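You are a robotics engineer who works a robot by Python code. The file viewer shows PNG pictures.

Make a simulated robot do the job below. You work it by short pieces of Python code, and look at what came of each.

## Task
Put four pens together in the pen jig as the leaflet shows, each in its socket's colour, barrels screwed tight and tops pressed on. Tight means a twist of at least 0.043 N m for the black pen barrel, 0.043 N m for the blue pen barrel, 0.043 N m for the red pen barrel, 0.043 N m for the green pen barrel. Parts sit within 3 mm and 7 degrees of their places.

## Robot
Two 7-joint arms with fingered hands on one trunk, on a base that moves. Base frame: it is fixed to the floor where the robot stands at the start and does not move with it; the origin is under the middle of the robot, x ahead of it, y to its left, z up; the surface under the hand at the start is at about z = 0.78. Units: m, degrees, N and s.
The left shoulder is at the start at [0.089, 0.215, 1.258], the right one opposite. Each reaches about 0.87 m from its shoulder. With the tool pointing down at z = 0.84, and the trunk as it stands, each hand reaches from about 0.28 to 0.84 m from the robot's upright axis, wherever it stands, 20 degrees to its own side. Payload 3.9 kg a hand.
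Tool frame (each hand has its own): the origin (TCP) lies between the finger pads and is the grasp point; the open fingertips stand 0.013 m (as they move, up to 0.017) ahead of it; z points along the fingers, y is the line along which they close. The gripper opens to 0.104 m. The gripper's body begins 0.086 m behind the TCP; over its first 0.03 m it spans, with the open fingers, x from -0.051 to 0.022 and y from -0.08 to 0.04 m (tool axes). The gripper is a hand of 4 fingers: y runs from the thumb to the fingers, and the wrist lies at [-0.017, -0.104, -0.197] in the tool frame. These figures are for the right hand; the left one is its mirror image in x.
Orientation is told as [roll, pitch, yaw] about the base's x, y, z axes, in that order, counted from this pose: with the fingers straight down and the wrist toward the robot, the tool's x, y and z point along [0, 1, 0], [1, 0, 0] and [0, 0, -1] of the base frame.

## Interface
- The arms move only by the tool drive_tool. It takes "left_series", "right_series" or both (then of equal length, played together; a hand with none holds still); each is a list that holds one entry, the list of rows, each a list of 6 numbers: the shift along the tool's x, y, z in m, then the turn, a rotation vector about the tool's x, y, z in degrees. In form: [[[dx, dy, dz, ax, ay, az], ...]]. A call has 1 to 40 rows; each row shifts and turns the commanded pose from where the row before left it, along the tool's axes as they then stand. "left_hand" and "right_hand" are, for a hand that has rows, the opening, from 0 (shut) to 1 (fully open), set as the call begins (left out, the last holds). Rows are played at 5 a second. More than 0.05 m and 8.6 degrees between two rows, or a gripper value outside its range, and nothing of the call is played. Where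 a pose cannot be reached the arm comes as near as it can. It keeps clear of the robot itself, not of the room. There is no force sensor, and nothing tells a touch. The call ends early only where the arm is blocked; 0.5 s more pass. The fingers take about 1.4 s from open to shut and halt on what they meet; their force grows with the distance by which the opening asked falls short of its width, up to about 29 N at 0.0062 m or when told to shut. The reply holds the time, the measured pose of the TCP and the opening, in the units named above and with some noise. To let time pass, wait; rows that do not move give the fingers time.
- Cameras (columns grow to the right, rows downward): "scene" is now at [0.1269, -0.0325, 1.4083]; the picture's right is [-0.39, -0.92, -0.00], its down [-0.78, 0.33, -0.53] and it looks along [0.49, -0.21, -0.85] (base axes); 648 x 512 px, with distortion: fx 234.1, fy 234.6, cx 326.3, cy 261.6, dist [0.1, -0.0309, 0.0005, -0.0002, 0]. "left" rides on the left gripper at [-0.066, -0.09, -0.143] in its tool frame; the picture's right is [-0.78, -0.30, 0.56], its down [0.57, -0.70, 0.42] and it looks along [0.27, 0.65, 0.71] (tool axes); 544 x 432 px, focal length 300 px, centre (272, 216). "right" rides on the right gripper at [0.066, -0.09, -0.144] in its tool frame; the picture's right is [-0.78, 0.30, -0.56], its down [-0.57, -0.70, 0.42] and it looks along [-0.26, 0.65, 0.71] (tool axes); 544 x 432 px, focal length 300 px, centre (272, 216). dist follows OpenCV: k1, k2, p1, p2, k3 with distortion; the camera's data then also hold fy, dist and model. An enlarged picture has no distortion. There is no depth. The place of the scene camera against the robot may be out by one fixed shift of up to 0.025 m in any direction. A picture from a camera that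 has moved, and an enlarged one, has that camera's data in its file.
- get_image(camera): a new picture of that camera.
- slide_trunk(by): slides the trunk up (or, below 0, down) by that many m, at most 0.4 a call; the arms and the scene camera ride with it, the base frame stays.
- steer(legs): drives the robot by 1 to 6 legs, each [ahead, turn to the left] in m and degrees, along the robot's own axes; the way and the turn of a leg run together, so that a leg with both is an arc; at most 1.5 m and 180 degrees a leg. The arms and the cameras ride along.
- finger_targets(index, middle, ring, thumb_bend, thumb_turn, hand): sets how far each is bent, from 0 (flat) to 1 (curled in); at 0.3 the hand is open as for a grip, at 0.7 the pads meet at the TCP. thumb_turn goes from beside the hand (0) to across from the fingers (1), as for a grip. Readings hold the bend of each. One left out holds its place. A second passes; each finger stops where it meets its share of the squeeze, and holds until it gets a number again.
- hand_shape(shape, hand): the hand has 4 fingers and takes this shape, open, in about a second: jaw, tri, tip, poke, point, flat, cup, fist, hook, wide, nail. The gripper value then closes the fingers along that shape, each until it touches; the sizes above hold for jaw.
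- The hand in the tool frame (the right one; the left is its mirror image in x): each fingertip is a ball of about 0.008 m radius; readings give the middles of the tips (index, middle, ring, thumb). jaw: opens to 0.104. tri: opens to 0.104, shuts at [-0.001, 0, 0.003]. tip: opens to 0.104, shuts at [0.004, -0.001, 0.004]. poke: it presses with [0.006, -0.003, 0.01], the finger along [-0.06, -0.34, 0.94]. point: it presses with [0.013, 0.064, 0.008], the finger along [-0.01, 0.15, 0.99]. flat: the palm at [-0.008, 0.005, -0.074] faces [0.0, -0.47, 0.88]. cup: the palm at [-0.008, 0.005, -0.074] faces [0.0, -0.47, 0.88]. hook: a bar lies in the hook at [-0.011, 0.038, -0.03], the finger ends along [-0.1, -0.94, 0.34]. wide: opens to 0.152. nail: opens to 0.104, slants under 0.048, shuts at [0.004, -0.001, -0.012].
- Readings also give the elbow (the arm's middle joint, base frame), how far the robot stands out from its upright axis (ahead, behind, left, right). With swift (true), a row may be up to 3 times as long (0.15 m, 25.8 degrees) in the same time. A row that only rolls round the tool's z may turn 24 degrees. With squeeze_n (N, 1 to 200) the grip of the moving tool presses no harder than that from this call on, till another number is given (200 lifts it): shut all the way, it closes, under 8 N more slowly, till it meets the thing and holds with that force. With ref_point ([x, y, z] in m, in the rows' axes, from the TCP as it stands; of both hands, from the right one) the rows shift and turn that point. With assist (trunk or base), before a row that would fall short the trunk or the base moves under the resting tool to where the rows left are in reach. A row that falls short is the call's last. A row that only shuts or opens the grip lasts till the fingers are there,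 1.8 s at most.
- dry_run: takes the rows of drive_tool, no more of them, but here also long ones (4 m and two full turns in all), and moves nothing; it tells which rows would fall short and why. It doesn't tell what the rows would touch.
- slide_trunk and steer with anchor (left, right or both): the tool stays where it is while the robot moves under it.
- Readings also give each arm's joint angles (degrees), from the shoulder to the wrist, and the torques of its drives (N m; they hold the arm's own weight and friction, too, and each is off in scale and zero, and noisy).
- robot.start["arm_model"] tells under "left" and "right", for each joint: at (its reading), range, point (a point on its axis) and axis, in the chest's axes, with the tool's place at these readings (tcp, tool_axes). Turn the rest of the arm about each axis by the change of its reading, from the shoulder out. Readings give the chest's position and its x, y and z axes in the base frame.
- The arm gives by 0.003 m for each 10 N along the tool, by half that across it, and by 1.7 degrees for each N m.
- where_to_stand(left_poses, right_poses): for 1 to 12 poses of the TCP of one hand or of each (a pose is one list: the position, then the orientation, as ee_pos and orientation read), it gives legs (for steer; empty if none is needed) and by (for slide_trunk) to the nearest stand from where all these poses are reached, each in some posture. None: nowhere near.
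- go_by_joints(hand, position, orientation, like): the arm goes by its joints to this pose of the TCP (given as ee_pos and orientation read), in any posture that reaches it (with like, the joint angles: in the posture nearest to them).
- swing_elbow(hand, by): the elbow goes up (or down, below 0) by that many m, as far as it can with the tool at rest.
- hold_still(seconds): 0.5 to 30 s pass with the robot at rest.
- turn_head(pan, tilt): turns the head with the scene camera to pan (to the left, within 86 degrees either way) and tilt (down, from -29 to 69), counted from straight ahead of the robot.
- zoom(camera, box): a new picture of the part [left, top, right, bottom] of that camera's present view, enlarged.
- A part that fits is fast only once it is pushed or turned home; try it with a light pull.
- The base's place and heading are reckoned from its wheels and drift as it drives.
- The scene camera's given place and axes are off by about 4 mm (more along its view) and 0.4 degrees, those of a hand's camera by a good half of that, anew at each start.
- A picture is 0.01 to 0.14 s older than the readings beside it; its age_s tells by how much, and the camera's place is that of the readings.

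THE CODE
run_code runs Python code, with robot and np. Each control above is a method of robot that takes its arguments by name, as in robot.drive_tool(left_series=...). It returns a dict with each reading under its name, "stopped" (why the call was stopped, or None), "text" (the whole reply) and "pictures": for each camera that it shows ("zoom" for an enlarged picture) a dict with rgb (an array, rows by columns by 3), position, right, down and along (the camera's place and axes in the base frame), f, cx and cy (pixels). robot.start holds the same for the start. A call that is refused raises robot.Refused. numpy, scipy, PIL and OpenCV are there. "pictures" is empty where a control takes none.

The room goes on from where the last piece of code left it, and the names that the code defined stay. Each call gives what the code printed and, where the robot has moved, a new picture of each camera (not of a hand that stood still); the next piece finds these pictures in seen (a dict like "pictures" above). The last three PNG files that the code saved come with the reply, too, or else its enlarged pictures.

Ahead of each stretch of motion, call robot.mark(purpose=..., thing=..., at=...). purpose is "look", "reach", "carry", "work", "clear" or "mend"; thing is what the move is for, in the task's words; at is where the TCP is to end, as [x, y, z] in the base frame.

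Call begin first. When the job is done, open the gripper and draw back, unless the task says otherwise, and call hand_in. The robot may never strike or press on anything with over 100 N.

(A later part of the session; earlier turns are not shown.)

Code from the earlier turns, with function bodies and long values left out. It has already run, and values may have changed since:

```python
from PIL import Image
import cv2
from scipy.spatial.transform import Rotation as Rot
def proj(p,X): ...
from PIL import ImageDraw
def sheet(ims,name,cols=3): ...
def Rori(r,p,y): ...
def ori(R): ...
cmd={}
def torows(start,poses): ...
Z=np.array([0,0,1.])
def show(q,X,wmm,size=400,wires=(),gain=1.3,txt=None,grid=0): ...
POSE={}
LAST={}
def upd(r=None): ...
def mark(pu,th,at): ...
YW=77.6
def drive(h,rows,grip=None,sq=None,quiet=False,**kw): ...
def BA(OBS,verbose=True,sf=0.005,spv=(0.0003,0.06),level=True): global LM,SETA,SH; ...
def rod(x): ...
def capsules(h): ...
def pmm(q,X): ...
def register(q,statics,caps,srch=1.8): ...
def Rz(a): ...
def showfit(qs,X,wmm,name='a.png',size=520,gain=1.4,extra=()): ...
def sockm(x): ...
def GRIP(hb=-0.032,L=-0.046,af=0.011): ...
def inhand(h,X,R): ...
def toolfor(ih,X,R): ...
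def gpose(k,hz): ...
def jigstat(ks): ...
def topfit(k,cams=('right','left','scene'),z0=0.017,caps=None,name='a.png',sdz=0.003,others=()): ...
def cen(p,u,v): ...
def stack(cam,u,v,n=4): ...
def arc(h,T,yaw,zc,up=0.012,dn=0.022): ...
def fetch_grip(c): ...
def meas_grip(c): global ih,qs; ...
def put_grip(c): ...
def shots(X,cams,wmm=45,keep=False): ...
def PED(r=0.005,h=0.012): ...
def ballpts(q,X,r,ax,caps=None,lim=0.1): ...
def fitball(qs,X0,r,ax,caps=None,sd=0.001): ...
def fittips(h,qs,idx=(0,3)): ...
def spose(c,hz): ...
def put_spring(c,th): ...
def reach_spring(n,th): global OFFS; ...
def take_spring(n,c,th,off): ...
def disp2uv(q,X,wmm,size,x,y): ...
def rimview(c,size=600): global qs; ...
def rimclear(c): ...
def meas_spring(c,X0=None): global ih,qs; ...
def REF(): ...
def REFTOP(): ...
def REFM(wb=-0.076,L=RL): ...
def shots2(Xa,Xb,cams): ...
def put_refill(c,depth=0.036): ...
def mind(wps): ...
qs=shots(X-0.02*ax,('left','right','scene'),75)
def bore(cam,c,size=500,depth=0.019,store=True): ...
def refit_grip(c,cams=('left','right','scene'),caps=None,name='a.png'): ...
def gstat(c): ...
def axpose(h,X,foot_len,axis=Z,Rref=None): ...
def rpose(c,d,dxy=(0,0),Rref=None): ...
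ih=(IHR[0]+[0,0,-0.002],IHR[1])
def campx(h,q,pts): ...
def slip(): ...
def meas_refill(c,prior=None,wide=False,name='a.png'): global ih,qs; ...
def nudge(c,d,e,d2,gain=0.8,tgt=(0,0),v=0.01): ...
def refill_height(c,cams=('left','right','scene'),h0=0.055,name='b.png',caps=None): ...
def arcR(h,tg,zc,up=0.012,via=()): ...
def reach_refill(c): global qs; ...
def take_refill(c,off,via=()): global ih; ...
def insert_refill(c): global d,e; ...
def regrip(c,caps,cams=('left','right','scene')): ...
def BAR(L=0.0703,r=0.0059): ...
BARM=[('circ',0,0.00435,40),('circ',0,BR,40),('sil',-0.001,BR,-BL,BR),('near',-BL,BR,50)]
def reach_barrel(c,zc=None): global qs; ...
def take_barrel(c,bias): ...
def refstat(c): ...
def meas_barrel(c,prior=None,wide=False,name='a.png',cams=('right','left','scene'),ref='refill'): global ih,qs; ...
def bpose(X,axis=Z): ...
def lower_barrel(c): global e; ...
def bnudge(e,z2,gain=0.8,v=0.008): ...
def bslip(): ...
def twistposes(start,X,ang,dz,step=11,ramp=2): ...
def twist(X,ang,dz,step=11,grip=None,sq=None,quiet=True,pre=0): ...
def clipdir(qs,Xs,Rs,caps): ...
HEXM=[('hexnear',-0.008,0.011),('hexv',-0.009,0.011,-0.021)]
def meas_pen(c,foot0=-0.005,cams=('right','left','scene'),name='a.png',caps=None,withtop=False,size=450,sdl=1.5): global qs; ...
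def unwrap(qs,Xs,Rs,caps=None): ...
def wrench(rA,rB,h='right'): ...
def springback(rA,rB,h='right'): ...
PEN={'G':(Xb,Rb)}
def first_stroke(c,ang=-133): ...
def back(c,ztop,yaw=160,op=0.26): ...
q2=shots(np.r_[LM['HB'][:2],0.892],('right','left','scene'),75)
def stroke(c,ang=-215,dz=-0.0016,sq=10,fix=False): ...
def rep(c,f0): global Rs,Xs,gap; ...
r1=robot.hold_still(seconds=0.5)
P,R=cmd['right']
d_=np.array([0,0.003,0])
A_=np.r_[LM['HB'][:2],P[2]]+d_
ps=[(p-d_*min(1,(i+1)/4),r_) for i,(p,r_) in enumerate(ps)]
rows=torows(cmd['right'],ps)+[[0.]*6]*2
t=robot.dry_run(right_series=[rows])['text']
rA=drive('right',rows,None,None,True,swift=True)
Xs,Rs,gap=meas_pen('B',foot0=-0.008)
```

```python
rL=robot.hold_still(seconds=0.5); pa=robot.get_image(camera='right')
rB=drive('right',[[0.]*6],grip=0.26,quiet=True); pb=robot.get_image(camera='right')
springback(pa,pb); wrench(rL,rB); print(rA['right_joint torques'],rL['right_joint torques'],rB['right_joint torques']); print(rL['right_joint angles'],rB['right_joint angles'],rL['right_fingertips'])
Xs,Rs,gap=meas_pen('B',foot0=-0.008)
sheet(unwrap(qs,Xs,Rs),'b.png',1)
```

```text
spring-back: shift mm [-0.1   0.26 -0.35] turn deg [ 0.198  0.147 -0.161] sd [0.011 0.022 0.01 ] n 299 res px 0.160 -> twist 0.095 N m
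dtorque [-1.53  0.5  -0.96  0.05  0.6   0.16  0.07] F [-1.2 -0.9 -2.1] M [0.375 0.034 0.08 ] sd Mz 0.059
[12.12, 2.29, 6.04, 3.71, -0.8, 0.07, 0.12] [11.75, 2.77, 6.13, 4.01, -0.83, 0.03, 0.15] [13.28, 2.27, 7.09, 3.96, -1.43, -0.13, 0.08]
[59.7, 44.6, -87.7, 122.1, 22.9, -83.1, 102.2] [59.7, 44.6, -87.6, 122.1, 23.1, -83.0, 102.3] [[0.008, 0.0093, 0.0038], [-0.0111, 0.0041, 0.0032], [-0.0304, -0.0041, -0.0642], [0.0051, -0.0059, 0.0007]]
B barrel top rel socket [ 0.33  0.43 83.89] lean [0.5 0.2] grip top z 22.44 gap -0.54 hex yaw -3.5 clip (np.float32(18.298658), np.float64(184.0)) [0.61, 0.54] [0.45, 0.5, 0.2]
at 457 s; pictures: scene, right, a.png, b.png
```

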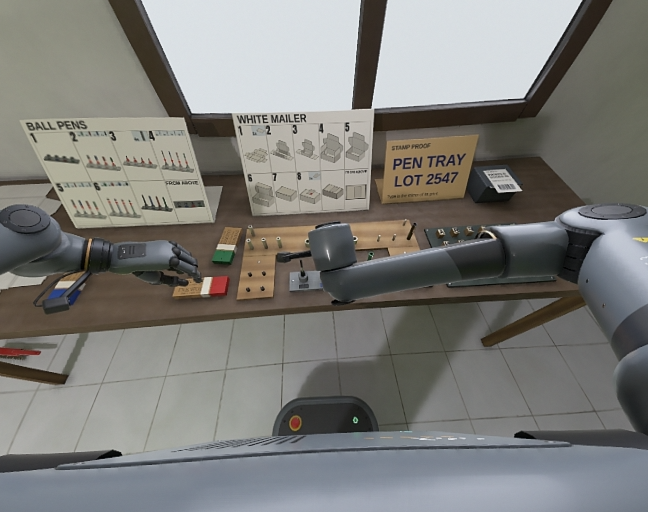

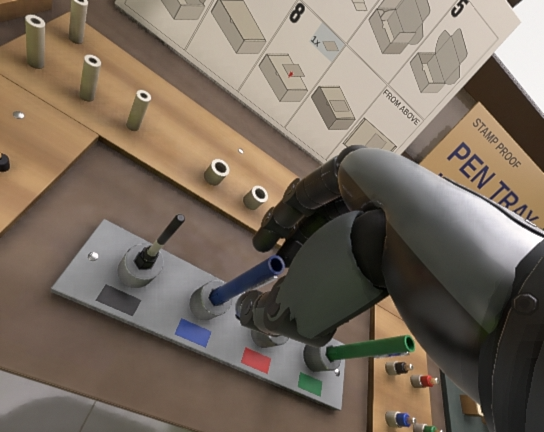

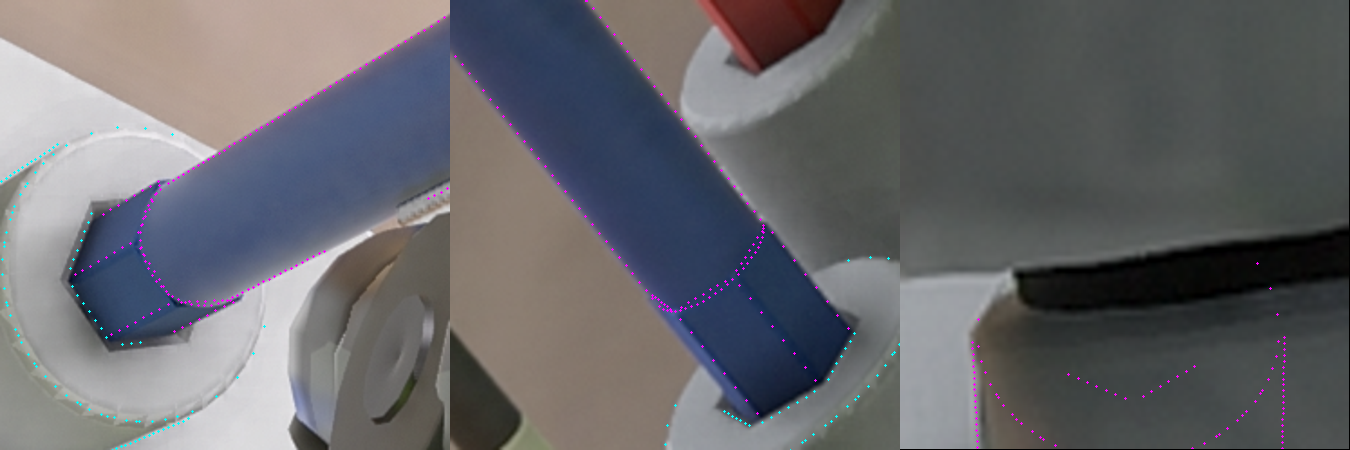

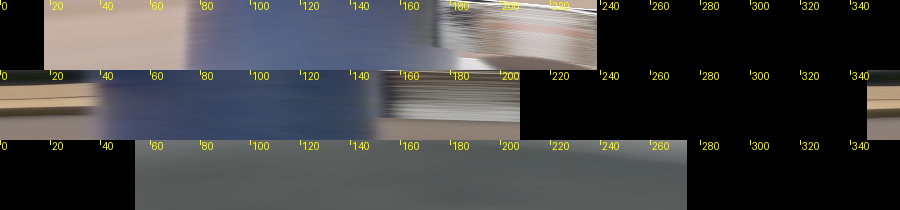

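```python
print(rA['right_bend'],rL['right_bend'],rB['right_bend'])
def tipsvs(c,Xs,Rs,idx=(0,1,3),name='b.png',cams=('right','left','scene')):
    global q2
    P,R=cmd['right']; Xc=Xs-0.004*Z
    q2=shots(Xc,cams,75); caps=capsules('right')
    for q in q2: register(q,[(BARM,Xs,Rs)],caps,2.5)
    print([(q['reg'][0].round(1),round(q['reg'][1],2)) for q in q2])
    tp=fittips('right',[q for q in q2 if q['reg'][1]>0.3],idx)
    if name: showfit(q2,Xc,65,name,size=400)
    t=np.array(LAST['right']['right_fingertips'])[list(idx)]
    off=np.mean(tp,0)-(P+R@t.mean(0)); print('hand offset seen (base mm)',(off*1e3).round(1),'read',((POSE['right'][0]-P)*1e3).round(1))
    return off
off=tipsvs('B',Xs,Rs)
P,R=cmd['right']; print('barrel top in tool',(R.T@(Xs-P-off)*1e3).round(1), (R.T@(Xs-POSE['right'][0])*1e3).round(1))
```

```text
[0.69, 0.71, 1.0, 0.69, 1.0] [0.69, 0.71, 1.0, 0.69, 1.0] [0.59, 0.59, 0.96, 0.6, 1.0]
[(array([0., 0.]), np.float64(0.62)), (array([-0.6,  1.3]), np.float64(0.56)), (array([0.4, 0.7]), np.float64(0.05))]
 tip 0 seen in tool [ 9.6 21.7  5.3] read [ 8.7 21.3  3.5] 28.5
 tip 1 seen in tool [-11.   22.4   5. ] read [-11.5  21.7   4.1] 12.4
 tip 3 seen in tool [  0.9 -21.6   3.9] read [  0.8 -22.1   3.7] 23.6
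hand offset seen (base mm) [ 0.7  0.3 -1. ] read [-0.1  0.2 -1.3]
barrel top in tool [-0.1  3.1 -7.3] [ 0.3  3.8 -7.6]
at 457 s; pictures: b.png
```

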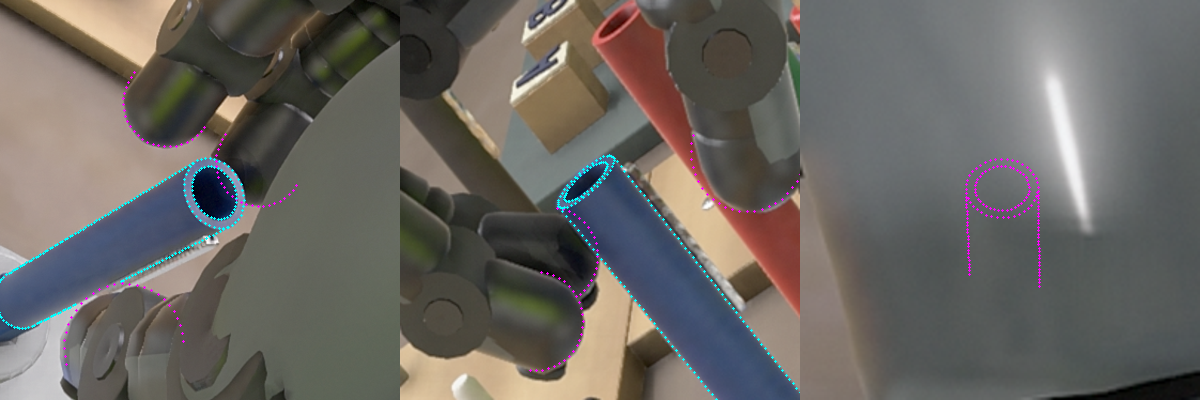

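```python
P,R=cmd['right']; s_=np.array([0.0052,0.0032,-0.001]); mark('work','blue pen barrel',P+R@s_)
r0=drive('right',[list(s_/2)+[0,0,0]]*2,sq=22,quiet=True)
p0=robot.get_image(camera='right')
r1=robot.finger_targets(middle=0.74,thumb_bend=0.74,hand='right'); LAST['right']=r1; upd()
print(r1['right_fingertips'],r1['right_bend'],r1['stopped'])
p1=robot.get_image(camera='right')
springback(p1,p0); wrench(r1,r0)
Xs,Rs,gap=meas_pen('B',foot0=-0.008,cams=('right','left'))
sheet(unwrap(qs,Xs,Rs),'b.png',1)
q=shots(Xs-0.008*Z,('right','left'),55); sheet([show(k,Xs-0.008*Z,55,450,[],gain=1.3) for k in q],'c.png',2)
```

```text
[[0.0086, 0.0221, 0.0046], [-0.011, 0.005, -0.0017], [-0.0298, -0.007, -0.0539], [0.006, 0.0095, -0.0039]] [0.59, 0.73, 0.95, 0.79, 1.0] None
spring-back: shift mm [-1.43  0.8   0.25] turn deg [0.019 0.11  0.017] sd [0.013 0.03  0.012] n 324 res px 0.192 -> twist -0.010 N m
dtorque [-0.6  -0.2  -0.47  1.14  0.35  0.22 -0.03] F [-2.9 -0.2  0.7] M [ 0.268 -0.02   0.154] sd Mz 0.059
B barrel top rel socket [-6.47  2.35 85.11] lean [-4.1  1.4] grip top z 23.17 gap 0.14 hex yaw -2.1 clip (np.float32(17.020954), np.float64(200.0)) [0.49, 0.51] [0.48, 0.49]
at 459 s; pictures: scene, right, a.png, b.png, c.png
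```

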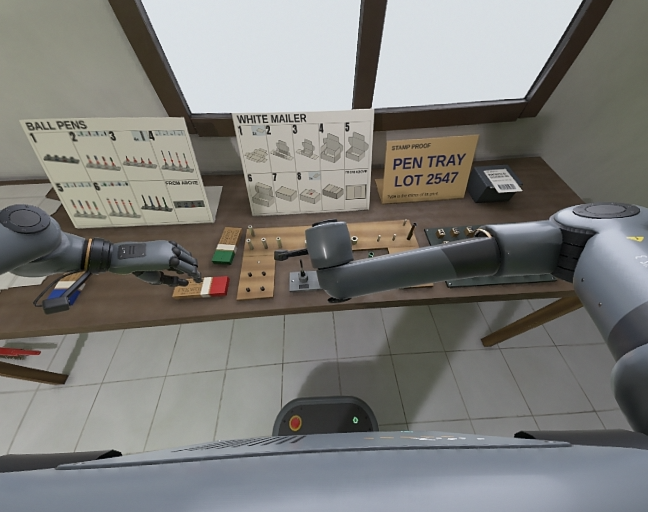

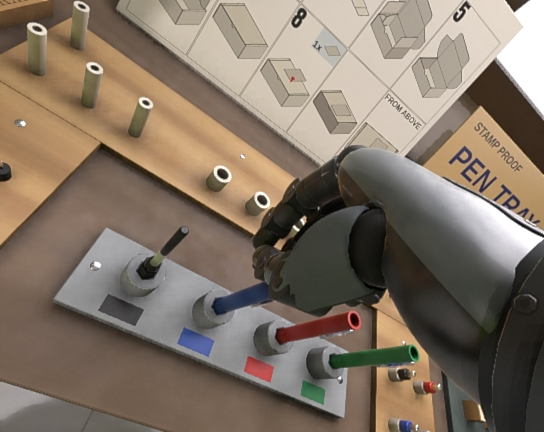

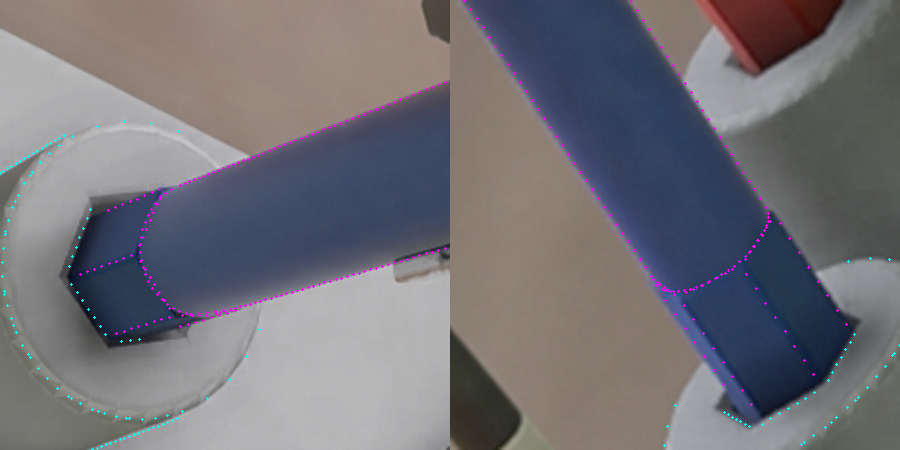

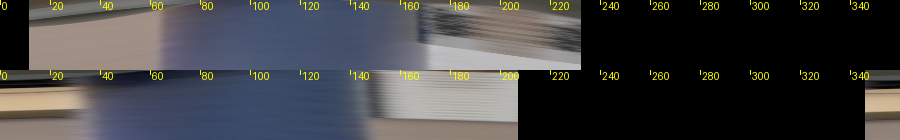

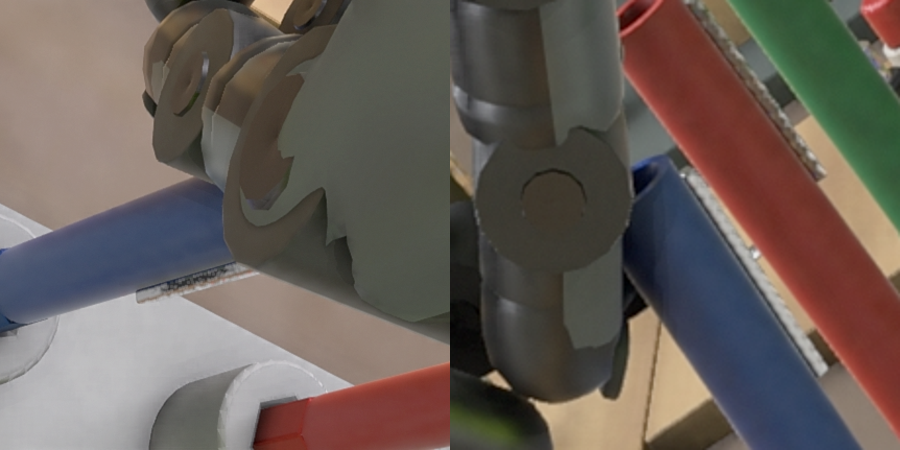

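```python
EV=[(r0,r1,p0,p1)]
P,R=cmd['right']; mark('clear','blue pen barrel',P+R@np.array([0.003,-0.002,0]))
r2=drive('right',[[0.0015,-0.001,0,0,0,0]]*2+[[0.]*6],grip=0.28,quiet=True)
print(r2['right_fingertips'],r2['right_shape'])
Xs,Rs,gap=meas_pen('B',foot0=-0.008,cams=('right','left'))
sheet(unwrap(qs,Xs,Rs),'b.png',1)
```

```text
[[0.0082, 0.028, 0.0041], [-0.0117, 0.0232, 0.0039], [-0.0298, -0.007, -0.0539], [0.0011, -0.0208, 0.0021]] tri
B barrel top rel socket [-0.8   0.32 84.01] lean [-0.5  0.1] grip top z 22.53 gap -0.52 hex yaw -2.5 clip (np.float32(7.874976), np.float64(168.0)) [0.46, 0.58] [0.46, 0.5]
at 460 s; pictures: scene, right, a.png, b.png
```

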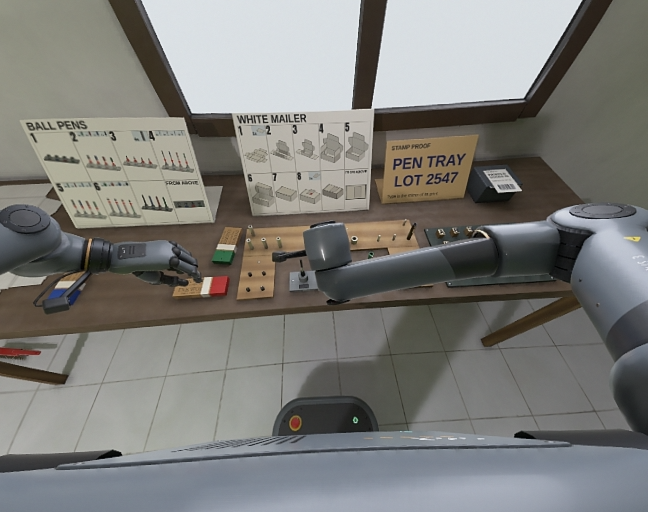

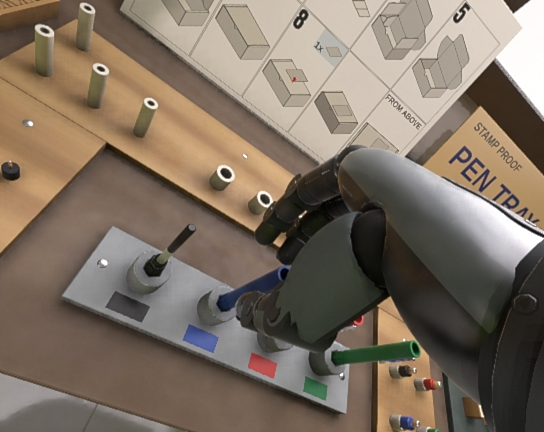

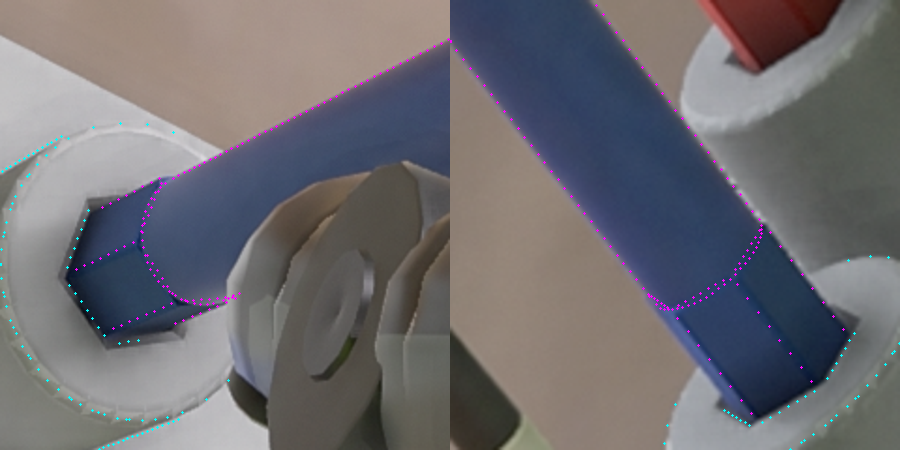

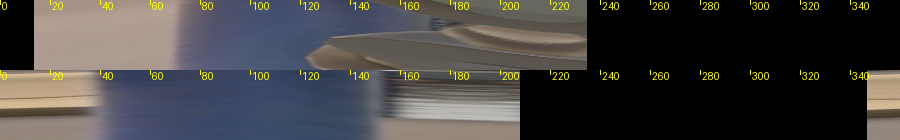

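```python
PEN['B']=(Xs,Rs)
bias=reach_barrel('K',zc=0.925)
print('meas-cmd',((POSE['right'][0]-cmd['right'][0])*1e3).round(1))
qq=shots2(LM['HB']+0.09*Z,LM['HG']-0.01*Z,('scene',))
sheet([Image.fromarray(q['rgb']) for q in qq],'a.png',1)
```

```text
[(array([-0.6, -0.5]), np.float64(0.71)), (array([-0.8,  2. ]), np.float64(0.63)), (array([0.4, 0.3]), np.float64(0.78))]
 tip 0 seen in tool [ 6.8 23.5  5.2] read [ 8.7 19.7  4.5] 38.2
 tip 1 seen in tool [-12.7  23.5   5.3] read [-10.9  20.4   4.2] 20.5
 tip 3 seen in tool [ -0.3 -20.1   3.4] read [ -0.1 -21.    2.9] 16.7
hand offset seen, tool mm [-1.31  2.58  0.79]
meas-cmd [ 2.9  1.6 -0.6]
at 465 s; pictures: scene, right, b.png, a.png
```

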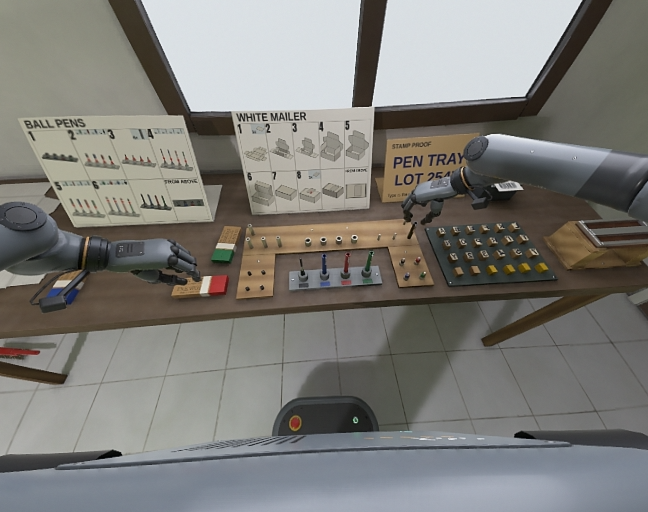

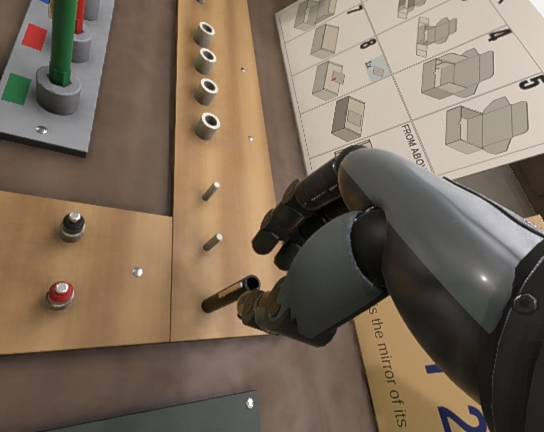

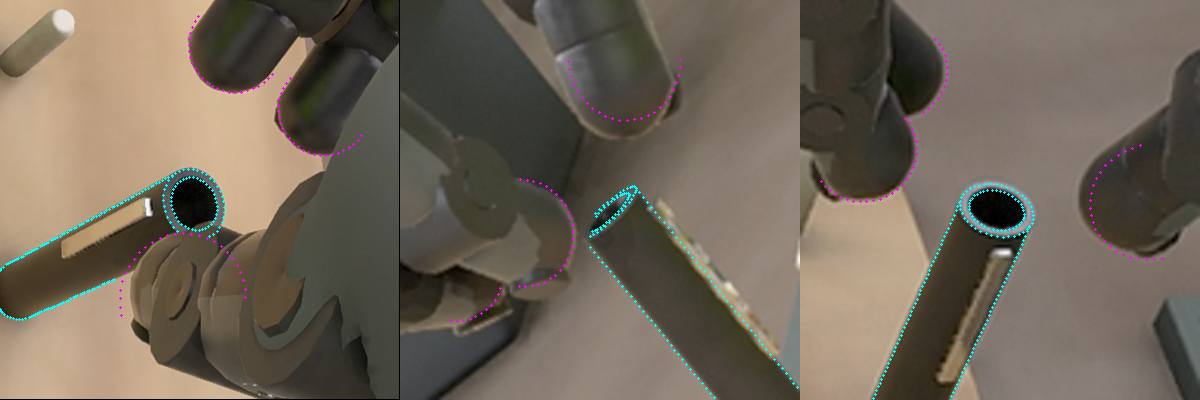

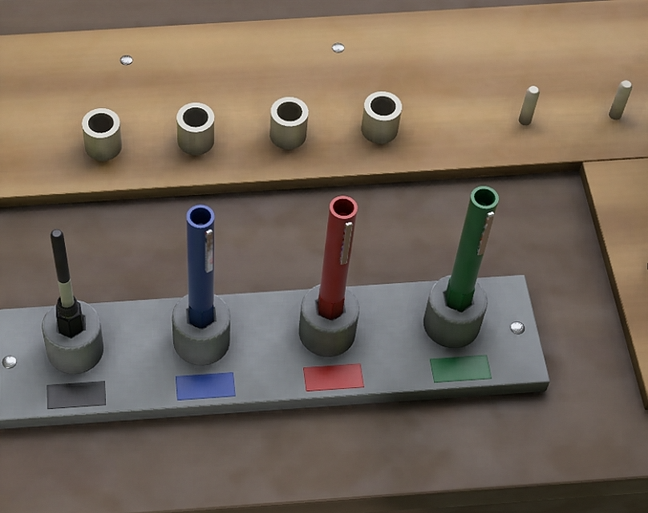

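```python
print(BARM); print(HEXM)
ims=[]
for c in 'BRG':
    Xs,Rs,gap=meas_pen(c,foot0=-0.008,cams=('left','scene'),name=None); PEN[c]=(Xs,Rs)
    q=shots(Xs-0.02*Z,('scene',),60)[0]; ims.append(show(q,Xs-0.018*Z,50,420,[],gain=1.3))
for c in 'BRG':
    q=shots(LM['H'+c]+0.005*Z,('scene',),60)[0]; ims.append(show(q,LM['H'+c]+0.006*Z,32,420,[],gain=1.6))
sheet(ims,'a.png',3)
```

```text
[('circ', 0, 0.00435, 40), ('circ', 0, 0.0058, 40), ('sil', -0.001, 0.0058, -0.07, 0.0058), ('near', -0.07, 0.0058, 50)]
[('hexnear', -0.008, 0.011), ('hexv', -0.009, 0.011, -0.021)]
B barrel top rel socket [-0.6  -0.28 83.95] lean [-0.4  0. ] grip top z 22.35 gap -0.40 hex yaw -3.3 clip (np.float32(14.992106), np.float64(196.0)) [0.6, 0.66] [0.51, 0.61]
R barrel top rel socket [-0.43  0.04 84.14] lean [-0.3  0.1] grip top z 22.41 gap -0.27 hex yaw -5.8 clip (np.float32(13.284046), np.float64(196.0)) [0.54, 0.71] [0.59, 0.64]
G barrel top rel socket [ 0.48  0.2  83.78] lean [0.3 0.1] grip top z 22.44 gap -0.66 hex yaw -4.9 clip (np.float32(14.510238), np.float64(184.0)) [0.54, 0.67] [0.46, 0.66]
at 465 s; pictures: a.png
```

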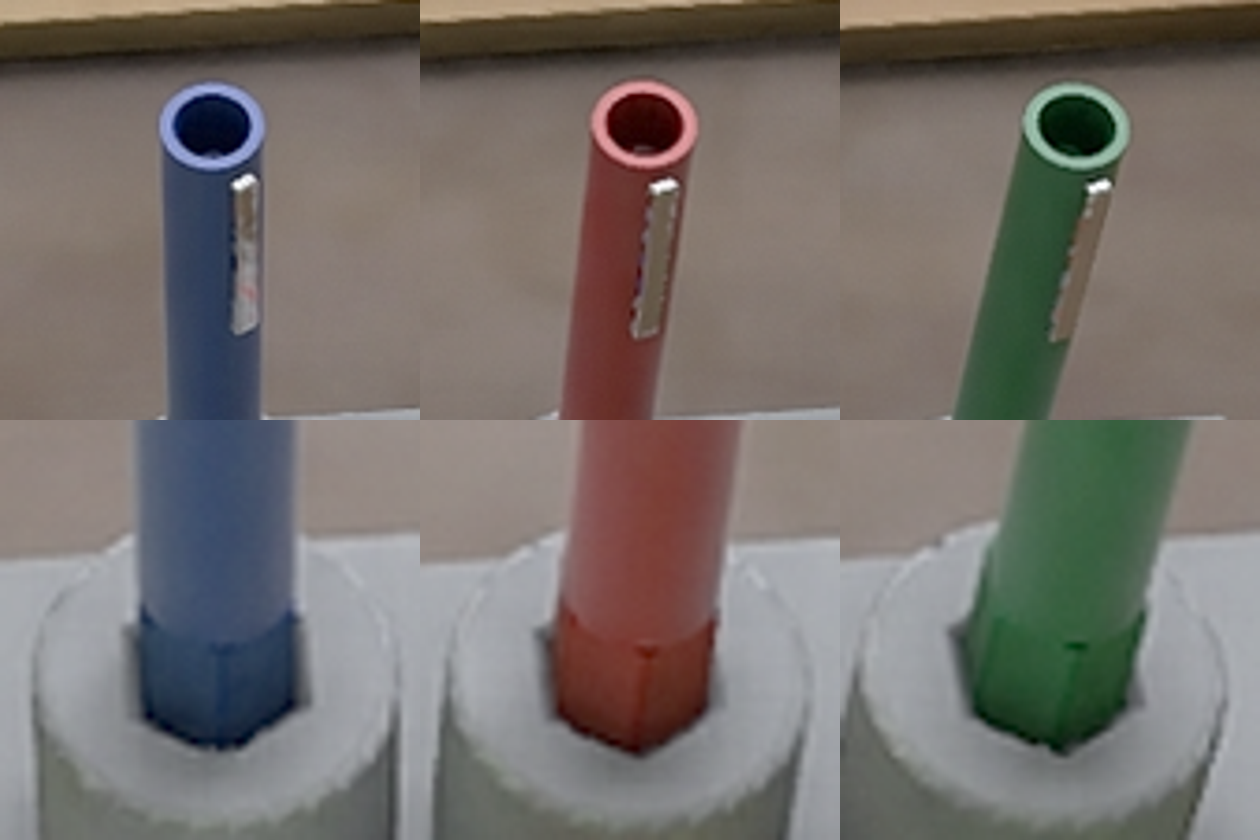

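```python
def strip(q,X,Rs,r_,z0,z1,a0=130,a1=230,n=60,gam=0.7):
    Rb=Rot.align_vectors([Rs@Z],[Z])[0].as_matrix(); az=np.radians(np.arange(a0,a1,0.125)); A_,Z_=np.meshgrid(az,np.linspace(z0,z1,n))
    P=np.stack([r_*np.cos(A_),r_*np.sin(A_),Z_],-1).reshape(-1,3)@Rb.T+X
    uv=proj(q,P).astype(np.float32).reshape(*A_.shape,2); return cv2.remap(q['rgb'],uv[...,0],uv[...,1],cv2.INTER_CUBIC).astype(float)
def lab(im,a0=130,a1=230,g=1.0):
    im=Image.fromarray(np.clip(255*(np.clip(im*g,0,255)/255.)**0.8,0,255).astype(np.uint8)); d=ImageDraw.Draw(im)
    for a in range(a0,a1,5): d.line([(a-a0)*8,0,(a-a0)*8,5],fill=(255,255,0)); d.text(((a-a0)*8+2,3),str(a),fill=(255,255,0))
    return im
def clipstrips(c,N=4):
    Xs,Rs=PEN[c]; a=[];b=[]
    for k in range(N):
        q=shots(Xs-0.04*Z,('scene',),60)[0]; register(q,[(BARM,Xs,Rs)],[],1.5)
        a.append(strip(q,Xs,Rs,0.0070,-0.002,-0.040,n=80)); b.append(strip(q,Xs,Rs,0.00635,-0.068,-0.084,n=60))
    return [lab(np.mean(a,0)),lab(np.mean(b,0),g=2.0)]
ims=[]
for c in 'BRG': ims+=clipstrips(c)
sheet(ims,'a.png',1)
```

```text
at 465 s; pictures: a.png
```

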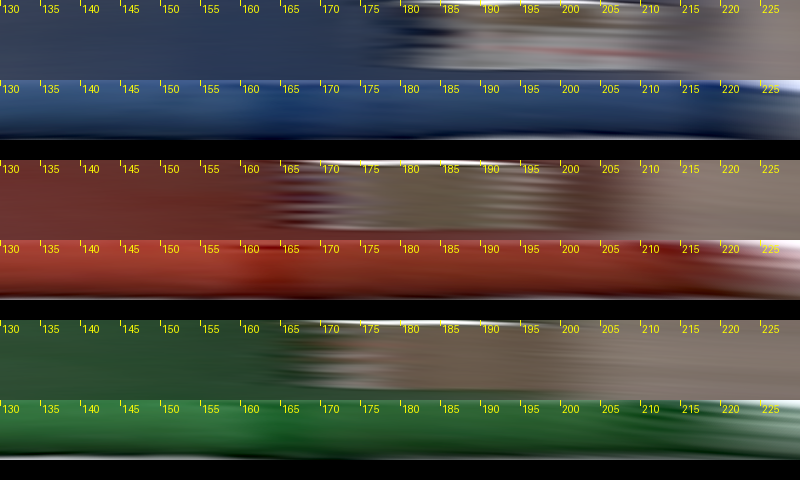

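```python
P,R=cmd['right']; d_=np.array([0.0020,0.0012,-0.0005]); cmd['right']=(P+d_,R); bias=bias-R.T@d_; print(bias*1e3)
take_barrel('K',bias)
print(LAST['right']['right_fingertips'],((POSE['right'][0]-cmd['right'][0])*1e3).round(1))
e=meas_barrel('K',(np.array([-0.0012,0.0015,-0.0043]),rod(np.radians([2.3,0,0]))@Rori(0,0,YW).T),True)
```

```text
[-0.6467  0.3458  0.2887]
right P [ 0.4514 -0.4297  0.8519] ori [-0.2   0.21 48.09] w 0.0021 t 466.7 stop None
  tips [[0.0082, 0.0086, 0.004], [-0.0107, 0.0079, 0.0038], [-0.0299, -0.0064, -0.0559], [0.0, -0.0101, 0.0029]] bend [0.7, 0.7, 0.96, 0.68, 1.0] q [60.0, 65.6, -76.8, 77.4, 122.1, -43.4, -58.4]
  meas-cmd mm [-0.067  -0.1355 -0.934 ] [-0.29 -0.    0.49]
[[0.0082, 0.0086, 0.004], [-0.0105, 0.0082, 0.0046], [-0.0299, -0.0041, -0.0647], [0.0012, -0.01, 0.0027]] [-2.2  0.1  0.7]
foot rel refill [-4.92 -1.6   5.95] lean [2.18 2.99] inhand [ 0.8  2.3 -5.3] [-1.49  3.38] [0.46, 0.7, 0.62] [([0.5, 0.3], 0.65), ([0.4, 1.1], 0.61), ([0.1, 0.4], 0.65)]
at 472 s; pictures: scene, right, a.png
```

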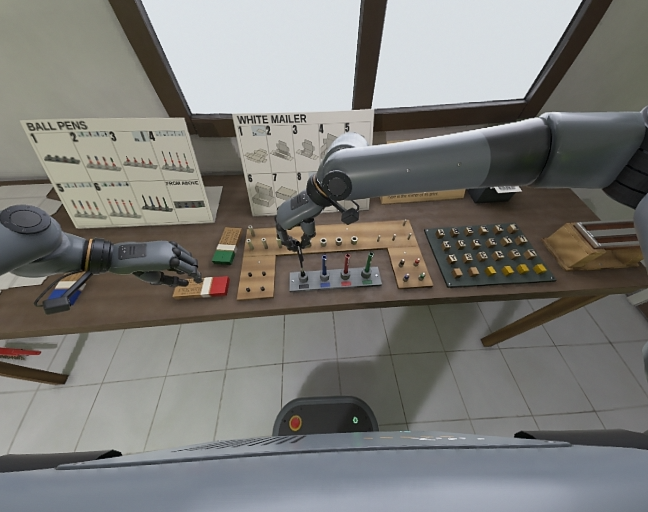

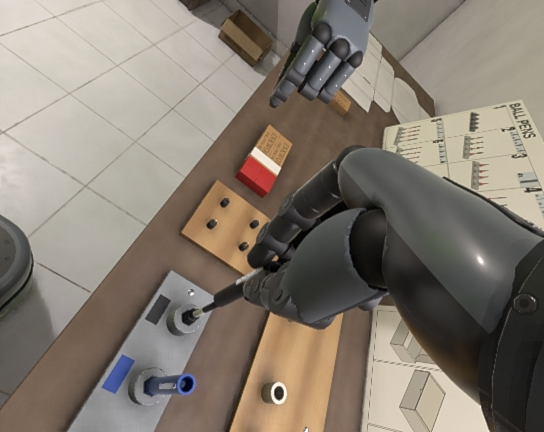

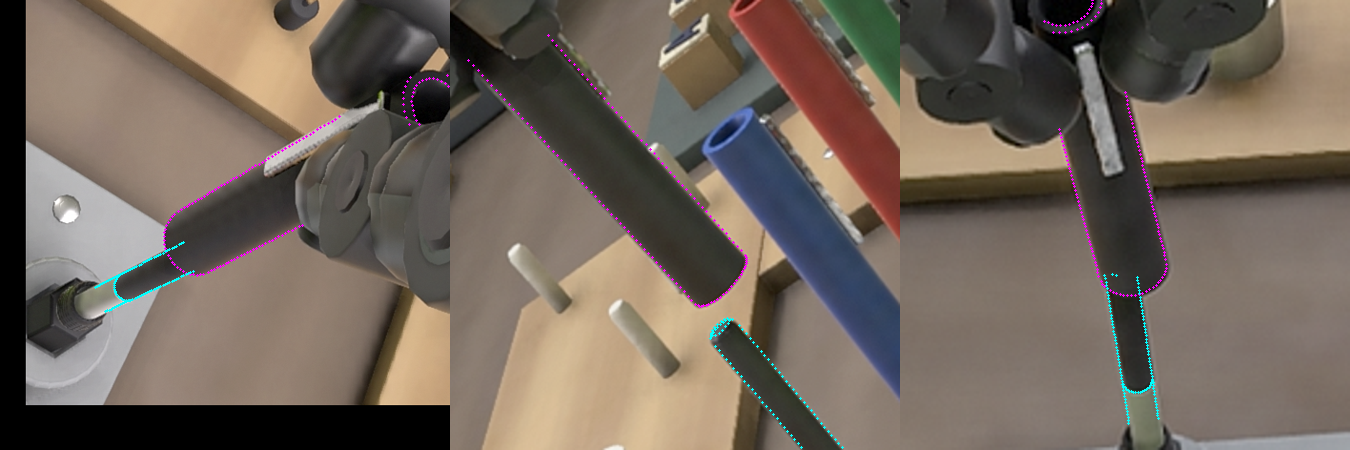

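```python
print(lower_barrel('K'))
```

```text
foot rel refill [ 0.9  -0.82 -6.21] lean [-0.23 -0.17] inhand [ 0.6  1.6 -5.1] [-0.76  3.33] [0.45, 0.64, 0.61] [([-0.8, 0.0], 0.7), ([0.3, 1.0], 0.62), ([0.0, 0.5], 0.68)]
foot rel grip [-1.39 -0.93  1.5 ] lean [ 0.8  -0.57] inhand [ 1.3  0.1 -4.2] [-1.14  3.11] [0.46, 0.65, 0.57] [([-0.2, -0.6], 0.45), ([-0.4, 1.3], 0.6), ([0.3, 0.2], 0.58)]
True
at 476 s; pictures: scene, right, a.png
```

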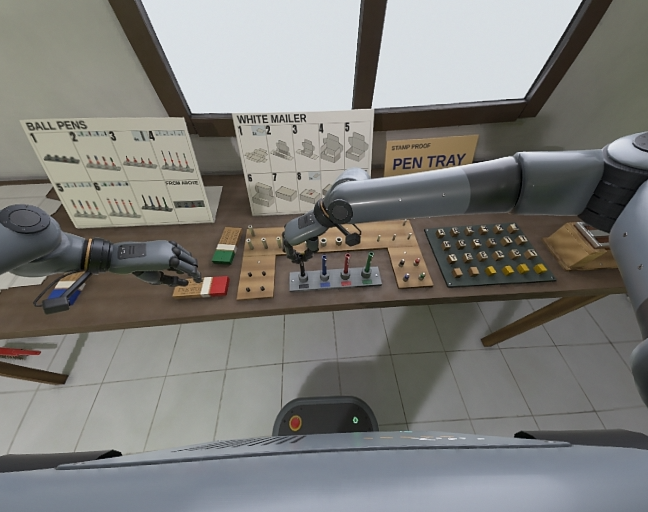

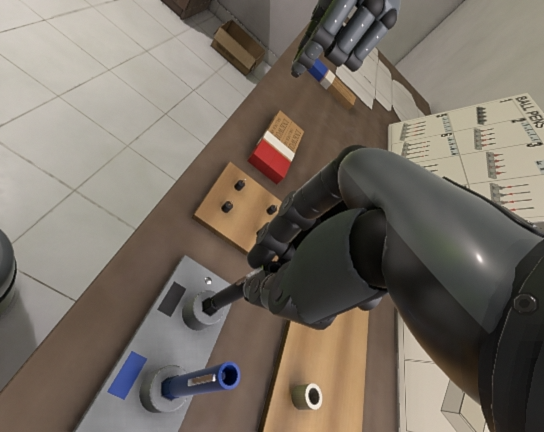

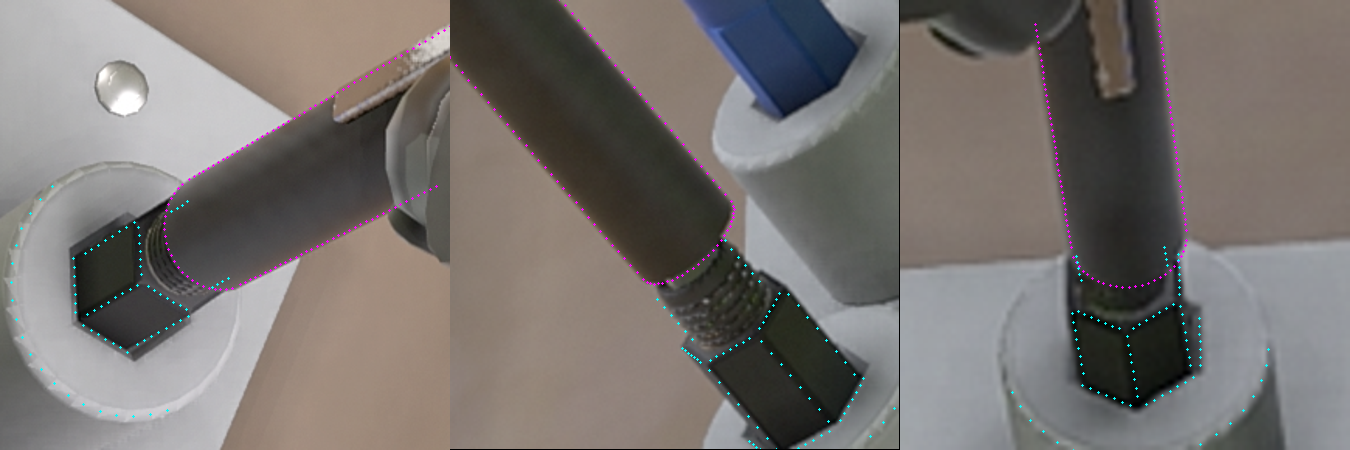

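```python
bnudge(e,0.0006,gain=0.85)
e=meas_barrel('K',ih,ref='grip')
if np.linalg.norm(e[:2])<0.0009:
    bnudge(e,-0.0038,gain=0.6)
    e=meas_barrel('K',ih,ref='grip')
print(LAST['right']['right_fingertips'])
```

```text
foot rel grip [0.34 0.21 1.34] lean [ 0.72 -0.51] inhand [ 1.   0.6 -4.9] [-1.04  3.16] [0.45, 0.63, 0.61] [([-0.7, -0.5], 0.45), ([-0.3, 1.4], 0.6), ([0.3, 0.2], 0.59)]
foot rel grip [-0.21 -0.18 -4.16] lean [1.19 0.13] inhand [ 0.9  1.2 -4.5] [-1.37  3.87] [0.45, 0.62, 0.61] [([0.7, -0.7], 0.44), ([-0.6, 1.6], 0.54), ([0.0, 0.4], 0.61)]
[[0.0082, 0.0086, 0.004], [-0.0116, 0.0076, 0.0039], [-0.0299, -0.0041, -0.0647], [-0.0004, -0.01, 0.003]]
at 478 s; pictures: scene, right, a.png
```

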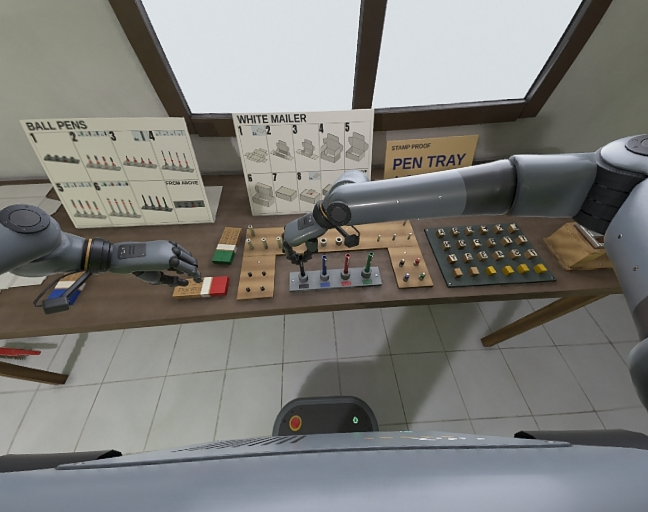

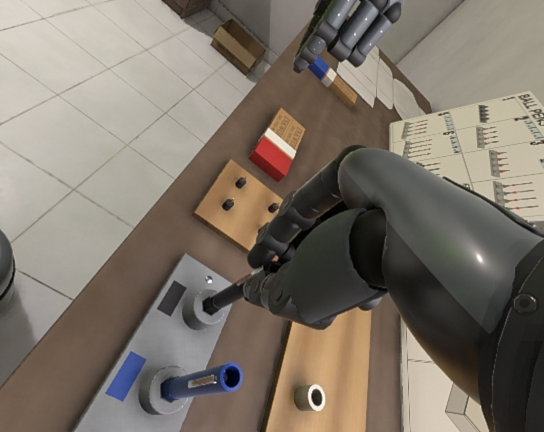

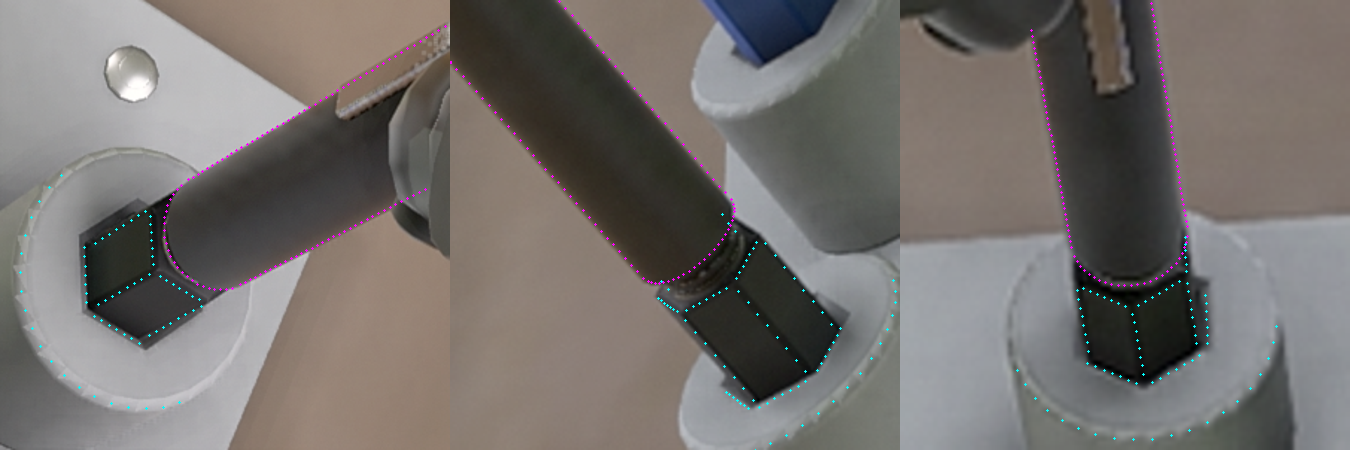

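```python
Xs,Rs,gap=meas_pen('K',foot0=-0.0045,name=None); PEN['K']=(Xs,Rs)
sheet(clipstrips('K',3),'c.png',1)
P,R=cmd['right']; print(((POSE['right'][0]-P)*1e3).round(1))
mark('work','black pen barrel',P)
Xax=P+R@np.array([-0.0008,0.0015,0.003])
ps=twistposes(cmd['right'],Xax,-116,-0.0006,11)
sh=(LM['HK']-Xs)*[1,1,0]*0.6+Z*(-0.0014)
ps=[(p+Z*sh[2]*min(1,(i+1)/2)+sh*[1,1,0]*(i+1)/len(ps),r_) for i,(p,r_) in enumerate(ps)]
rows=torows(cmd['right'],ps)
t=robot.dry_run(right_series=[rows])['text']; assert t.startswith('every row'),t
drive('right',rows,None,None,True,swift=True)
sheet(rep('K',-0.005),'b.png',1)
```

```text
K barrel top rel socket [ 1.34  0.13 88.05] lean [ 0.9 -0. ] grip top z 22.45 gap 3.60 hex yaw -0.6 clip (np.float32(18.392006), np.float64(184.0)) [0.45, 0.61, 0.59] [0.37, 0.46, 0.55]
[-2.2  0.2 -0.8]
[[0.0069, 0.0075, 0.0043], [-0.0116, 0.0076, 0.0039], [-0.0299, -0.0041, -0.0647], [-0.0004, -0.01, 0.003]] yaw -38 j6 -107.3 meas-cmd [-3.3 -0.5 -0.3]
K barrel top rel socket [-0.9  -0.24 87.54] lean [-0.5 -0.2] grip top z 22.60 gap 2.94 hex yaw 0.6 clip (np.float32(13.352356), np.float64(68.0)) [0.52, 0.59] [0.43, 0.47]
at 481 s; pictures: scene, right, c.png, a.png, b.png
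```

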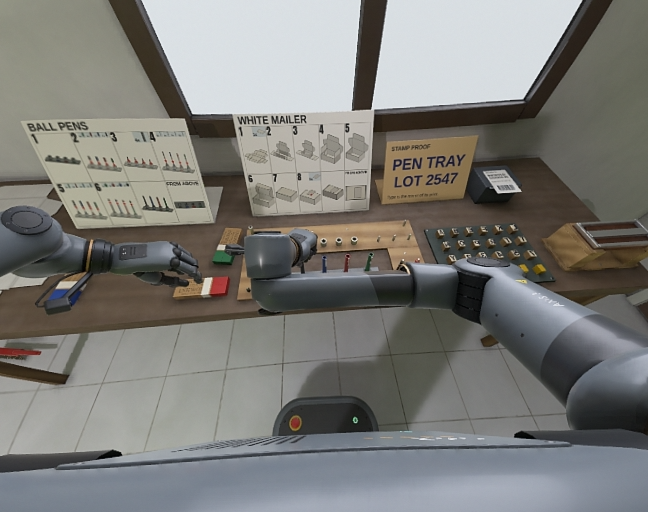

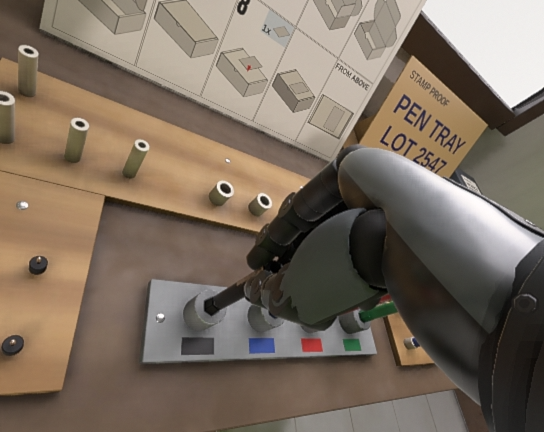

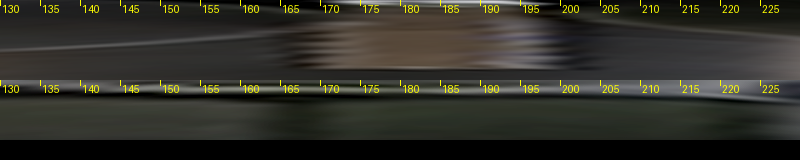

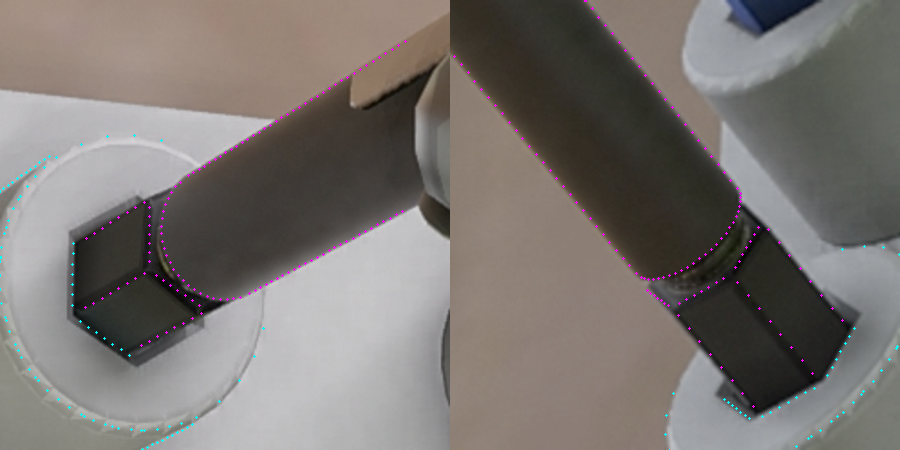

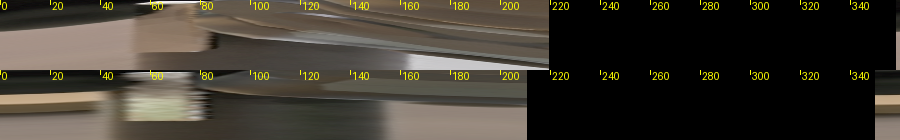

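```python
P,R=cmd['right']; cmd['right']=(P+np.array([-0.0034,0.0,-0.0005]),R)
ims=[]
for i in range(2):
    r=back('K',LM['HK'][2]+0.0876-0.00072*i,yaw=177); print('back',r['right_joint angles'],((POSE['right'][0]-cmd['right'][0])*1e3).round(1))
    stroke('K',ang=-217); ims+=rep('K',-0.0056-0.0007*i)
    if Xs[2]-LM['HK'][2]>0.0878-0.0007*i or np.linalg.norm((Xs-LM['HK'])[:2])>0.0058: print('check'); break
sheet(ims,'b.png',1)
```

```text
back [79.8, 10.9, -79.4, 60.4, 112.1, -102.3, -126.9] [ 2.2 -1.5  0.1]
[[0.0062, 0.0082, 0.0046], [-0.0108, 0.006, 0.0041], [-0.03, -0.0049, -0.064], [-0.0003, -0.0095, 0.0028]] yaw -40 j6 -105.2 meas-cmd [ 0.4  1.7 -0.3]
K barrel top rel socket [ 1.86  1.18 86.64] lean [1.4 0.4] grip top z 22.72 gap 1.93 hex yaw 0.6 clip (np.float32(3.15358), np.float64(172.0)) [0.64, 0.56] [0.37, 0.46]
back [81.0, 11.0, -81.4, 60.4, 114.1, -101.2, -127.5] [ 0.6 -0.6  0.3]
[[0.0066, 0.0063, 0.0024], [-0.0119, 0.0092, 0.0047], [-0.0293, -0.0048, -0.064], [-0.0013, -0.0091, 0.0028]] yaw -40 j6 -104.0 meas-cmd [ 1.  -1.  -0.1]
K barrel top rel socket [-1.54 -0.29 86.56] lean [-1.  -0.1] grip top z 22.46 gap 2.11 hex yaw -2.1 clip (np.float32(7.545102), np.float64(40.0)) [0.55, 0.6] [0.37, 0.48]
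at 504 s; pictures: scene, right, a.png, b.png
```

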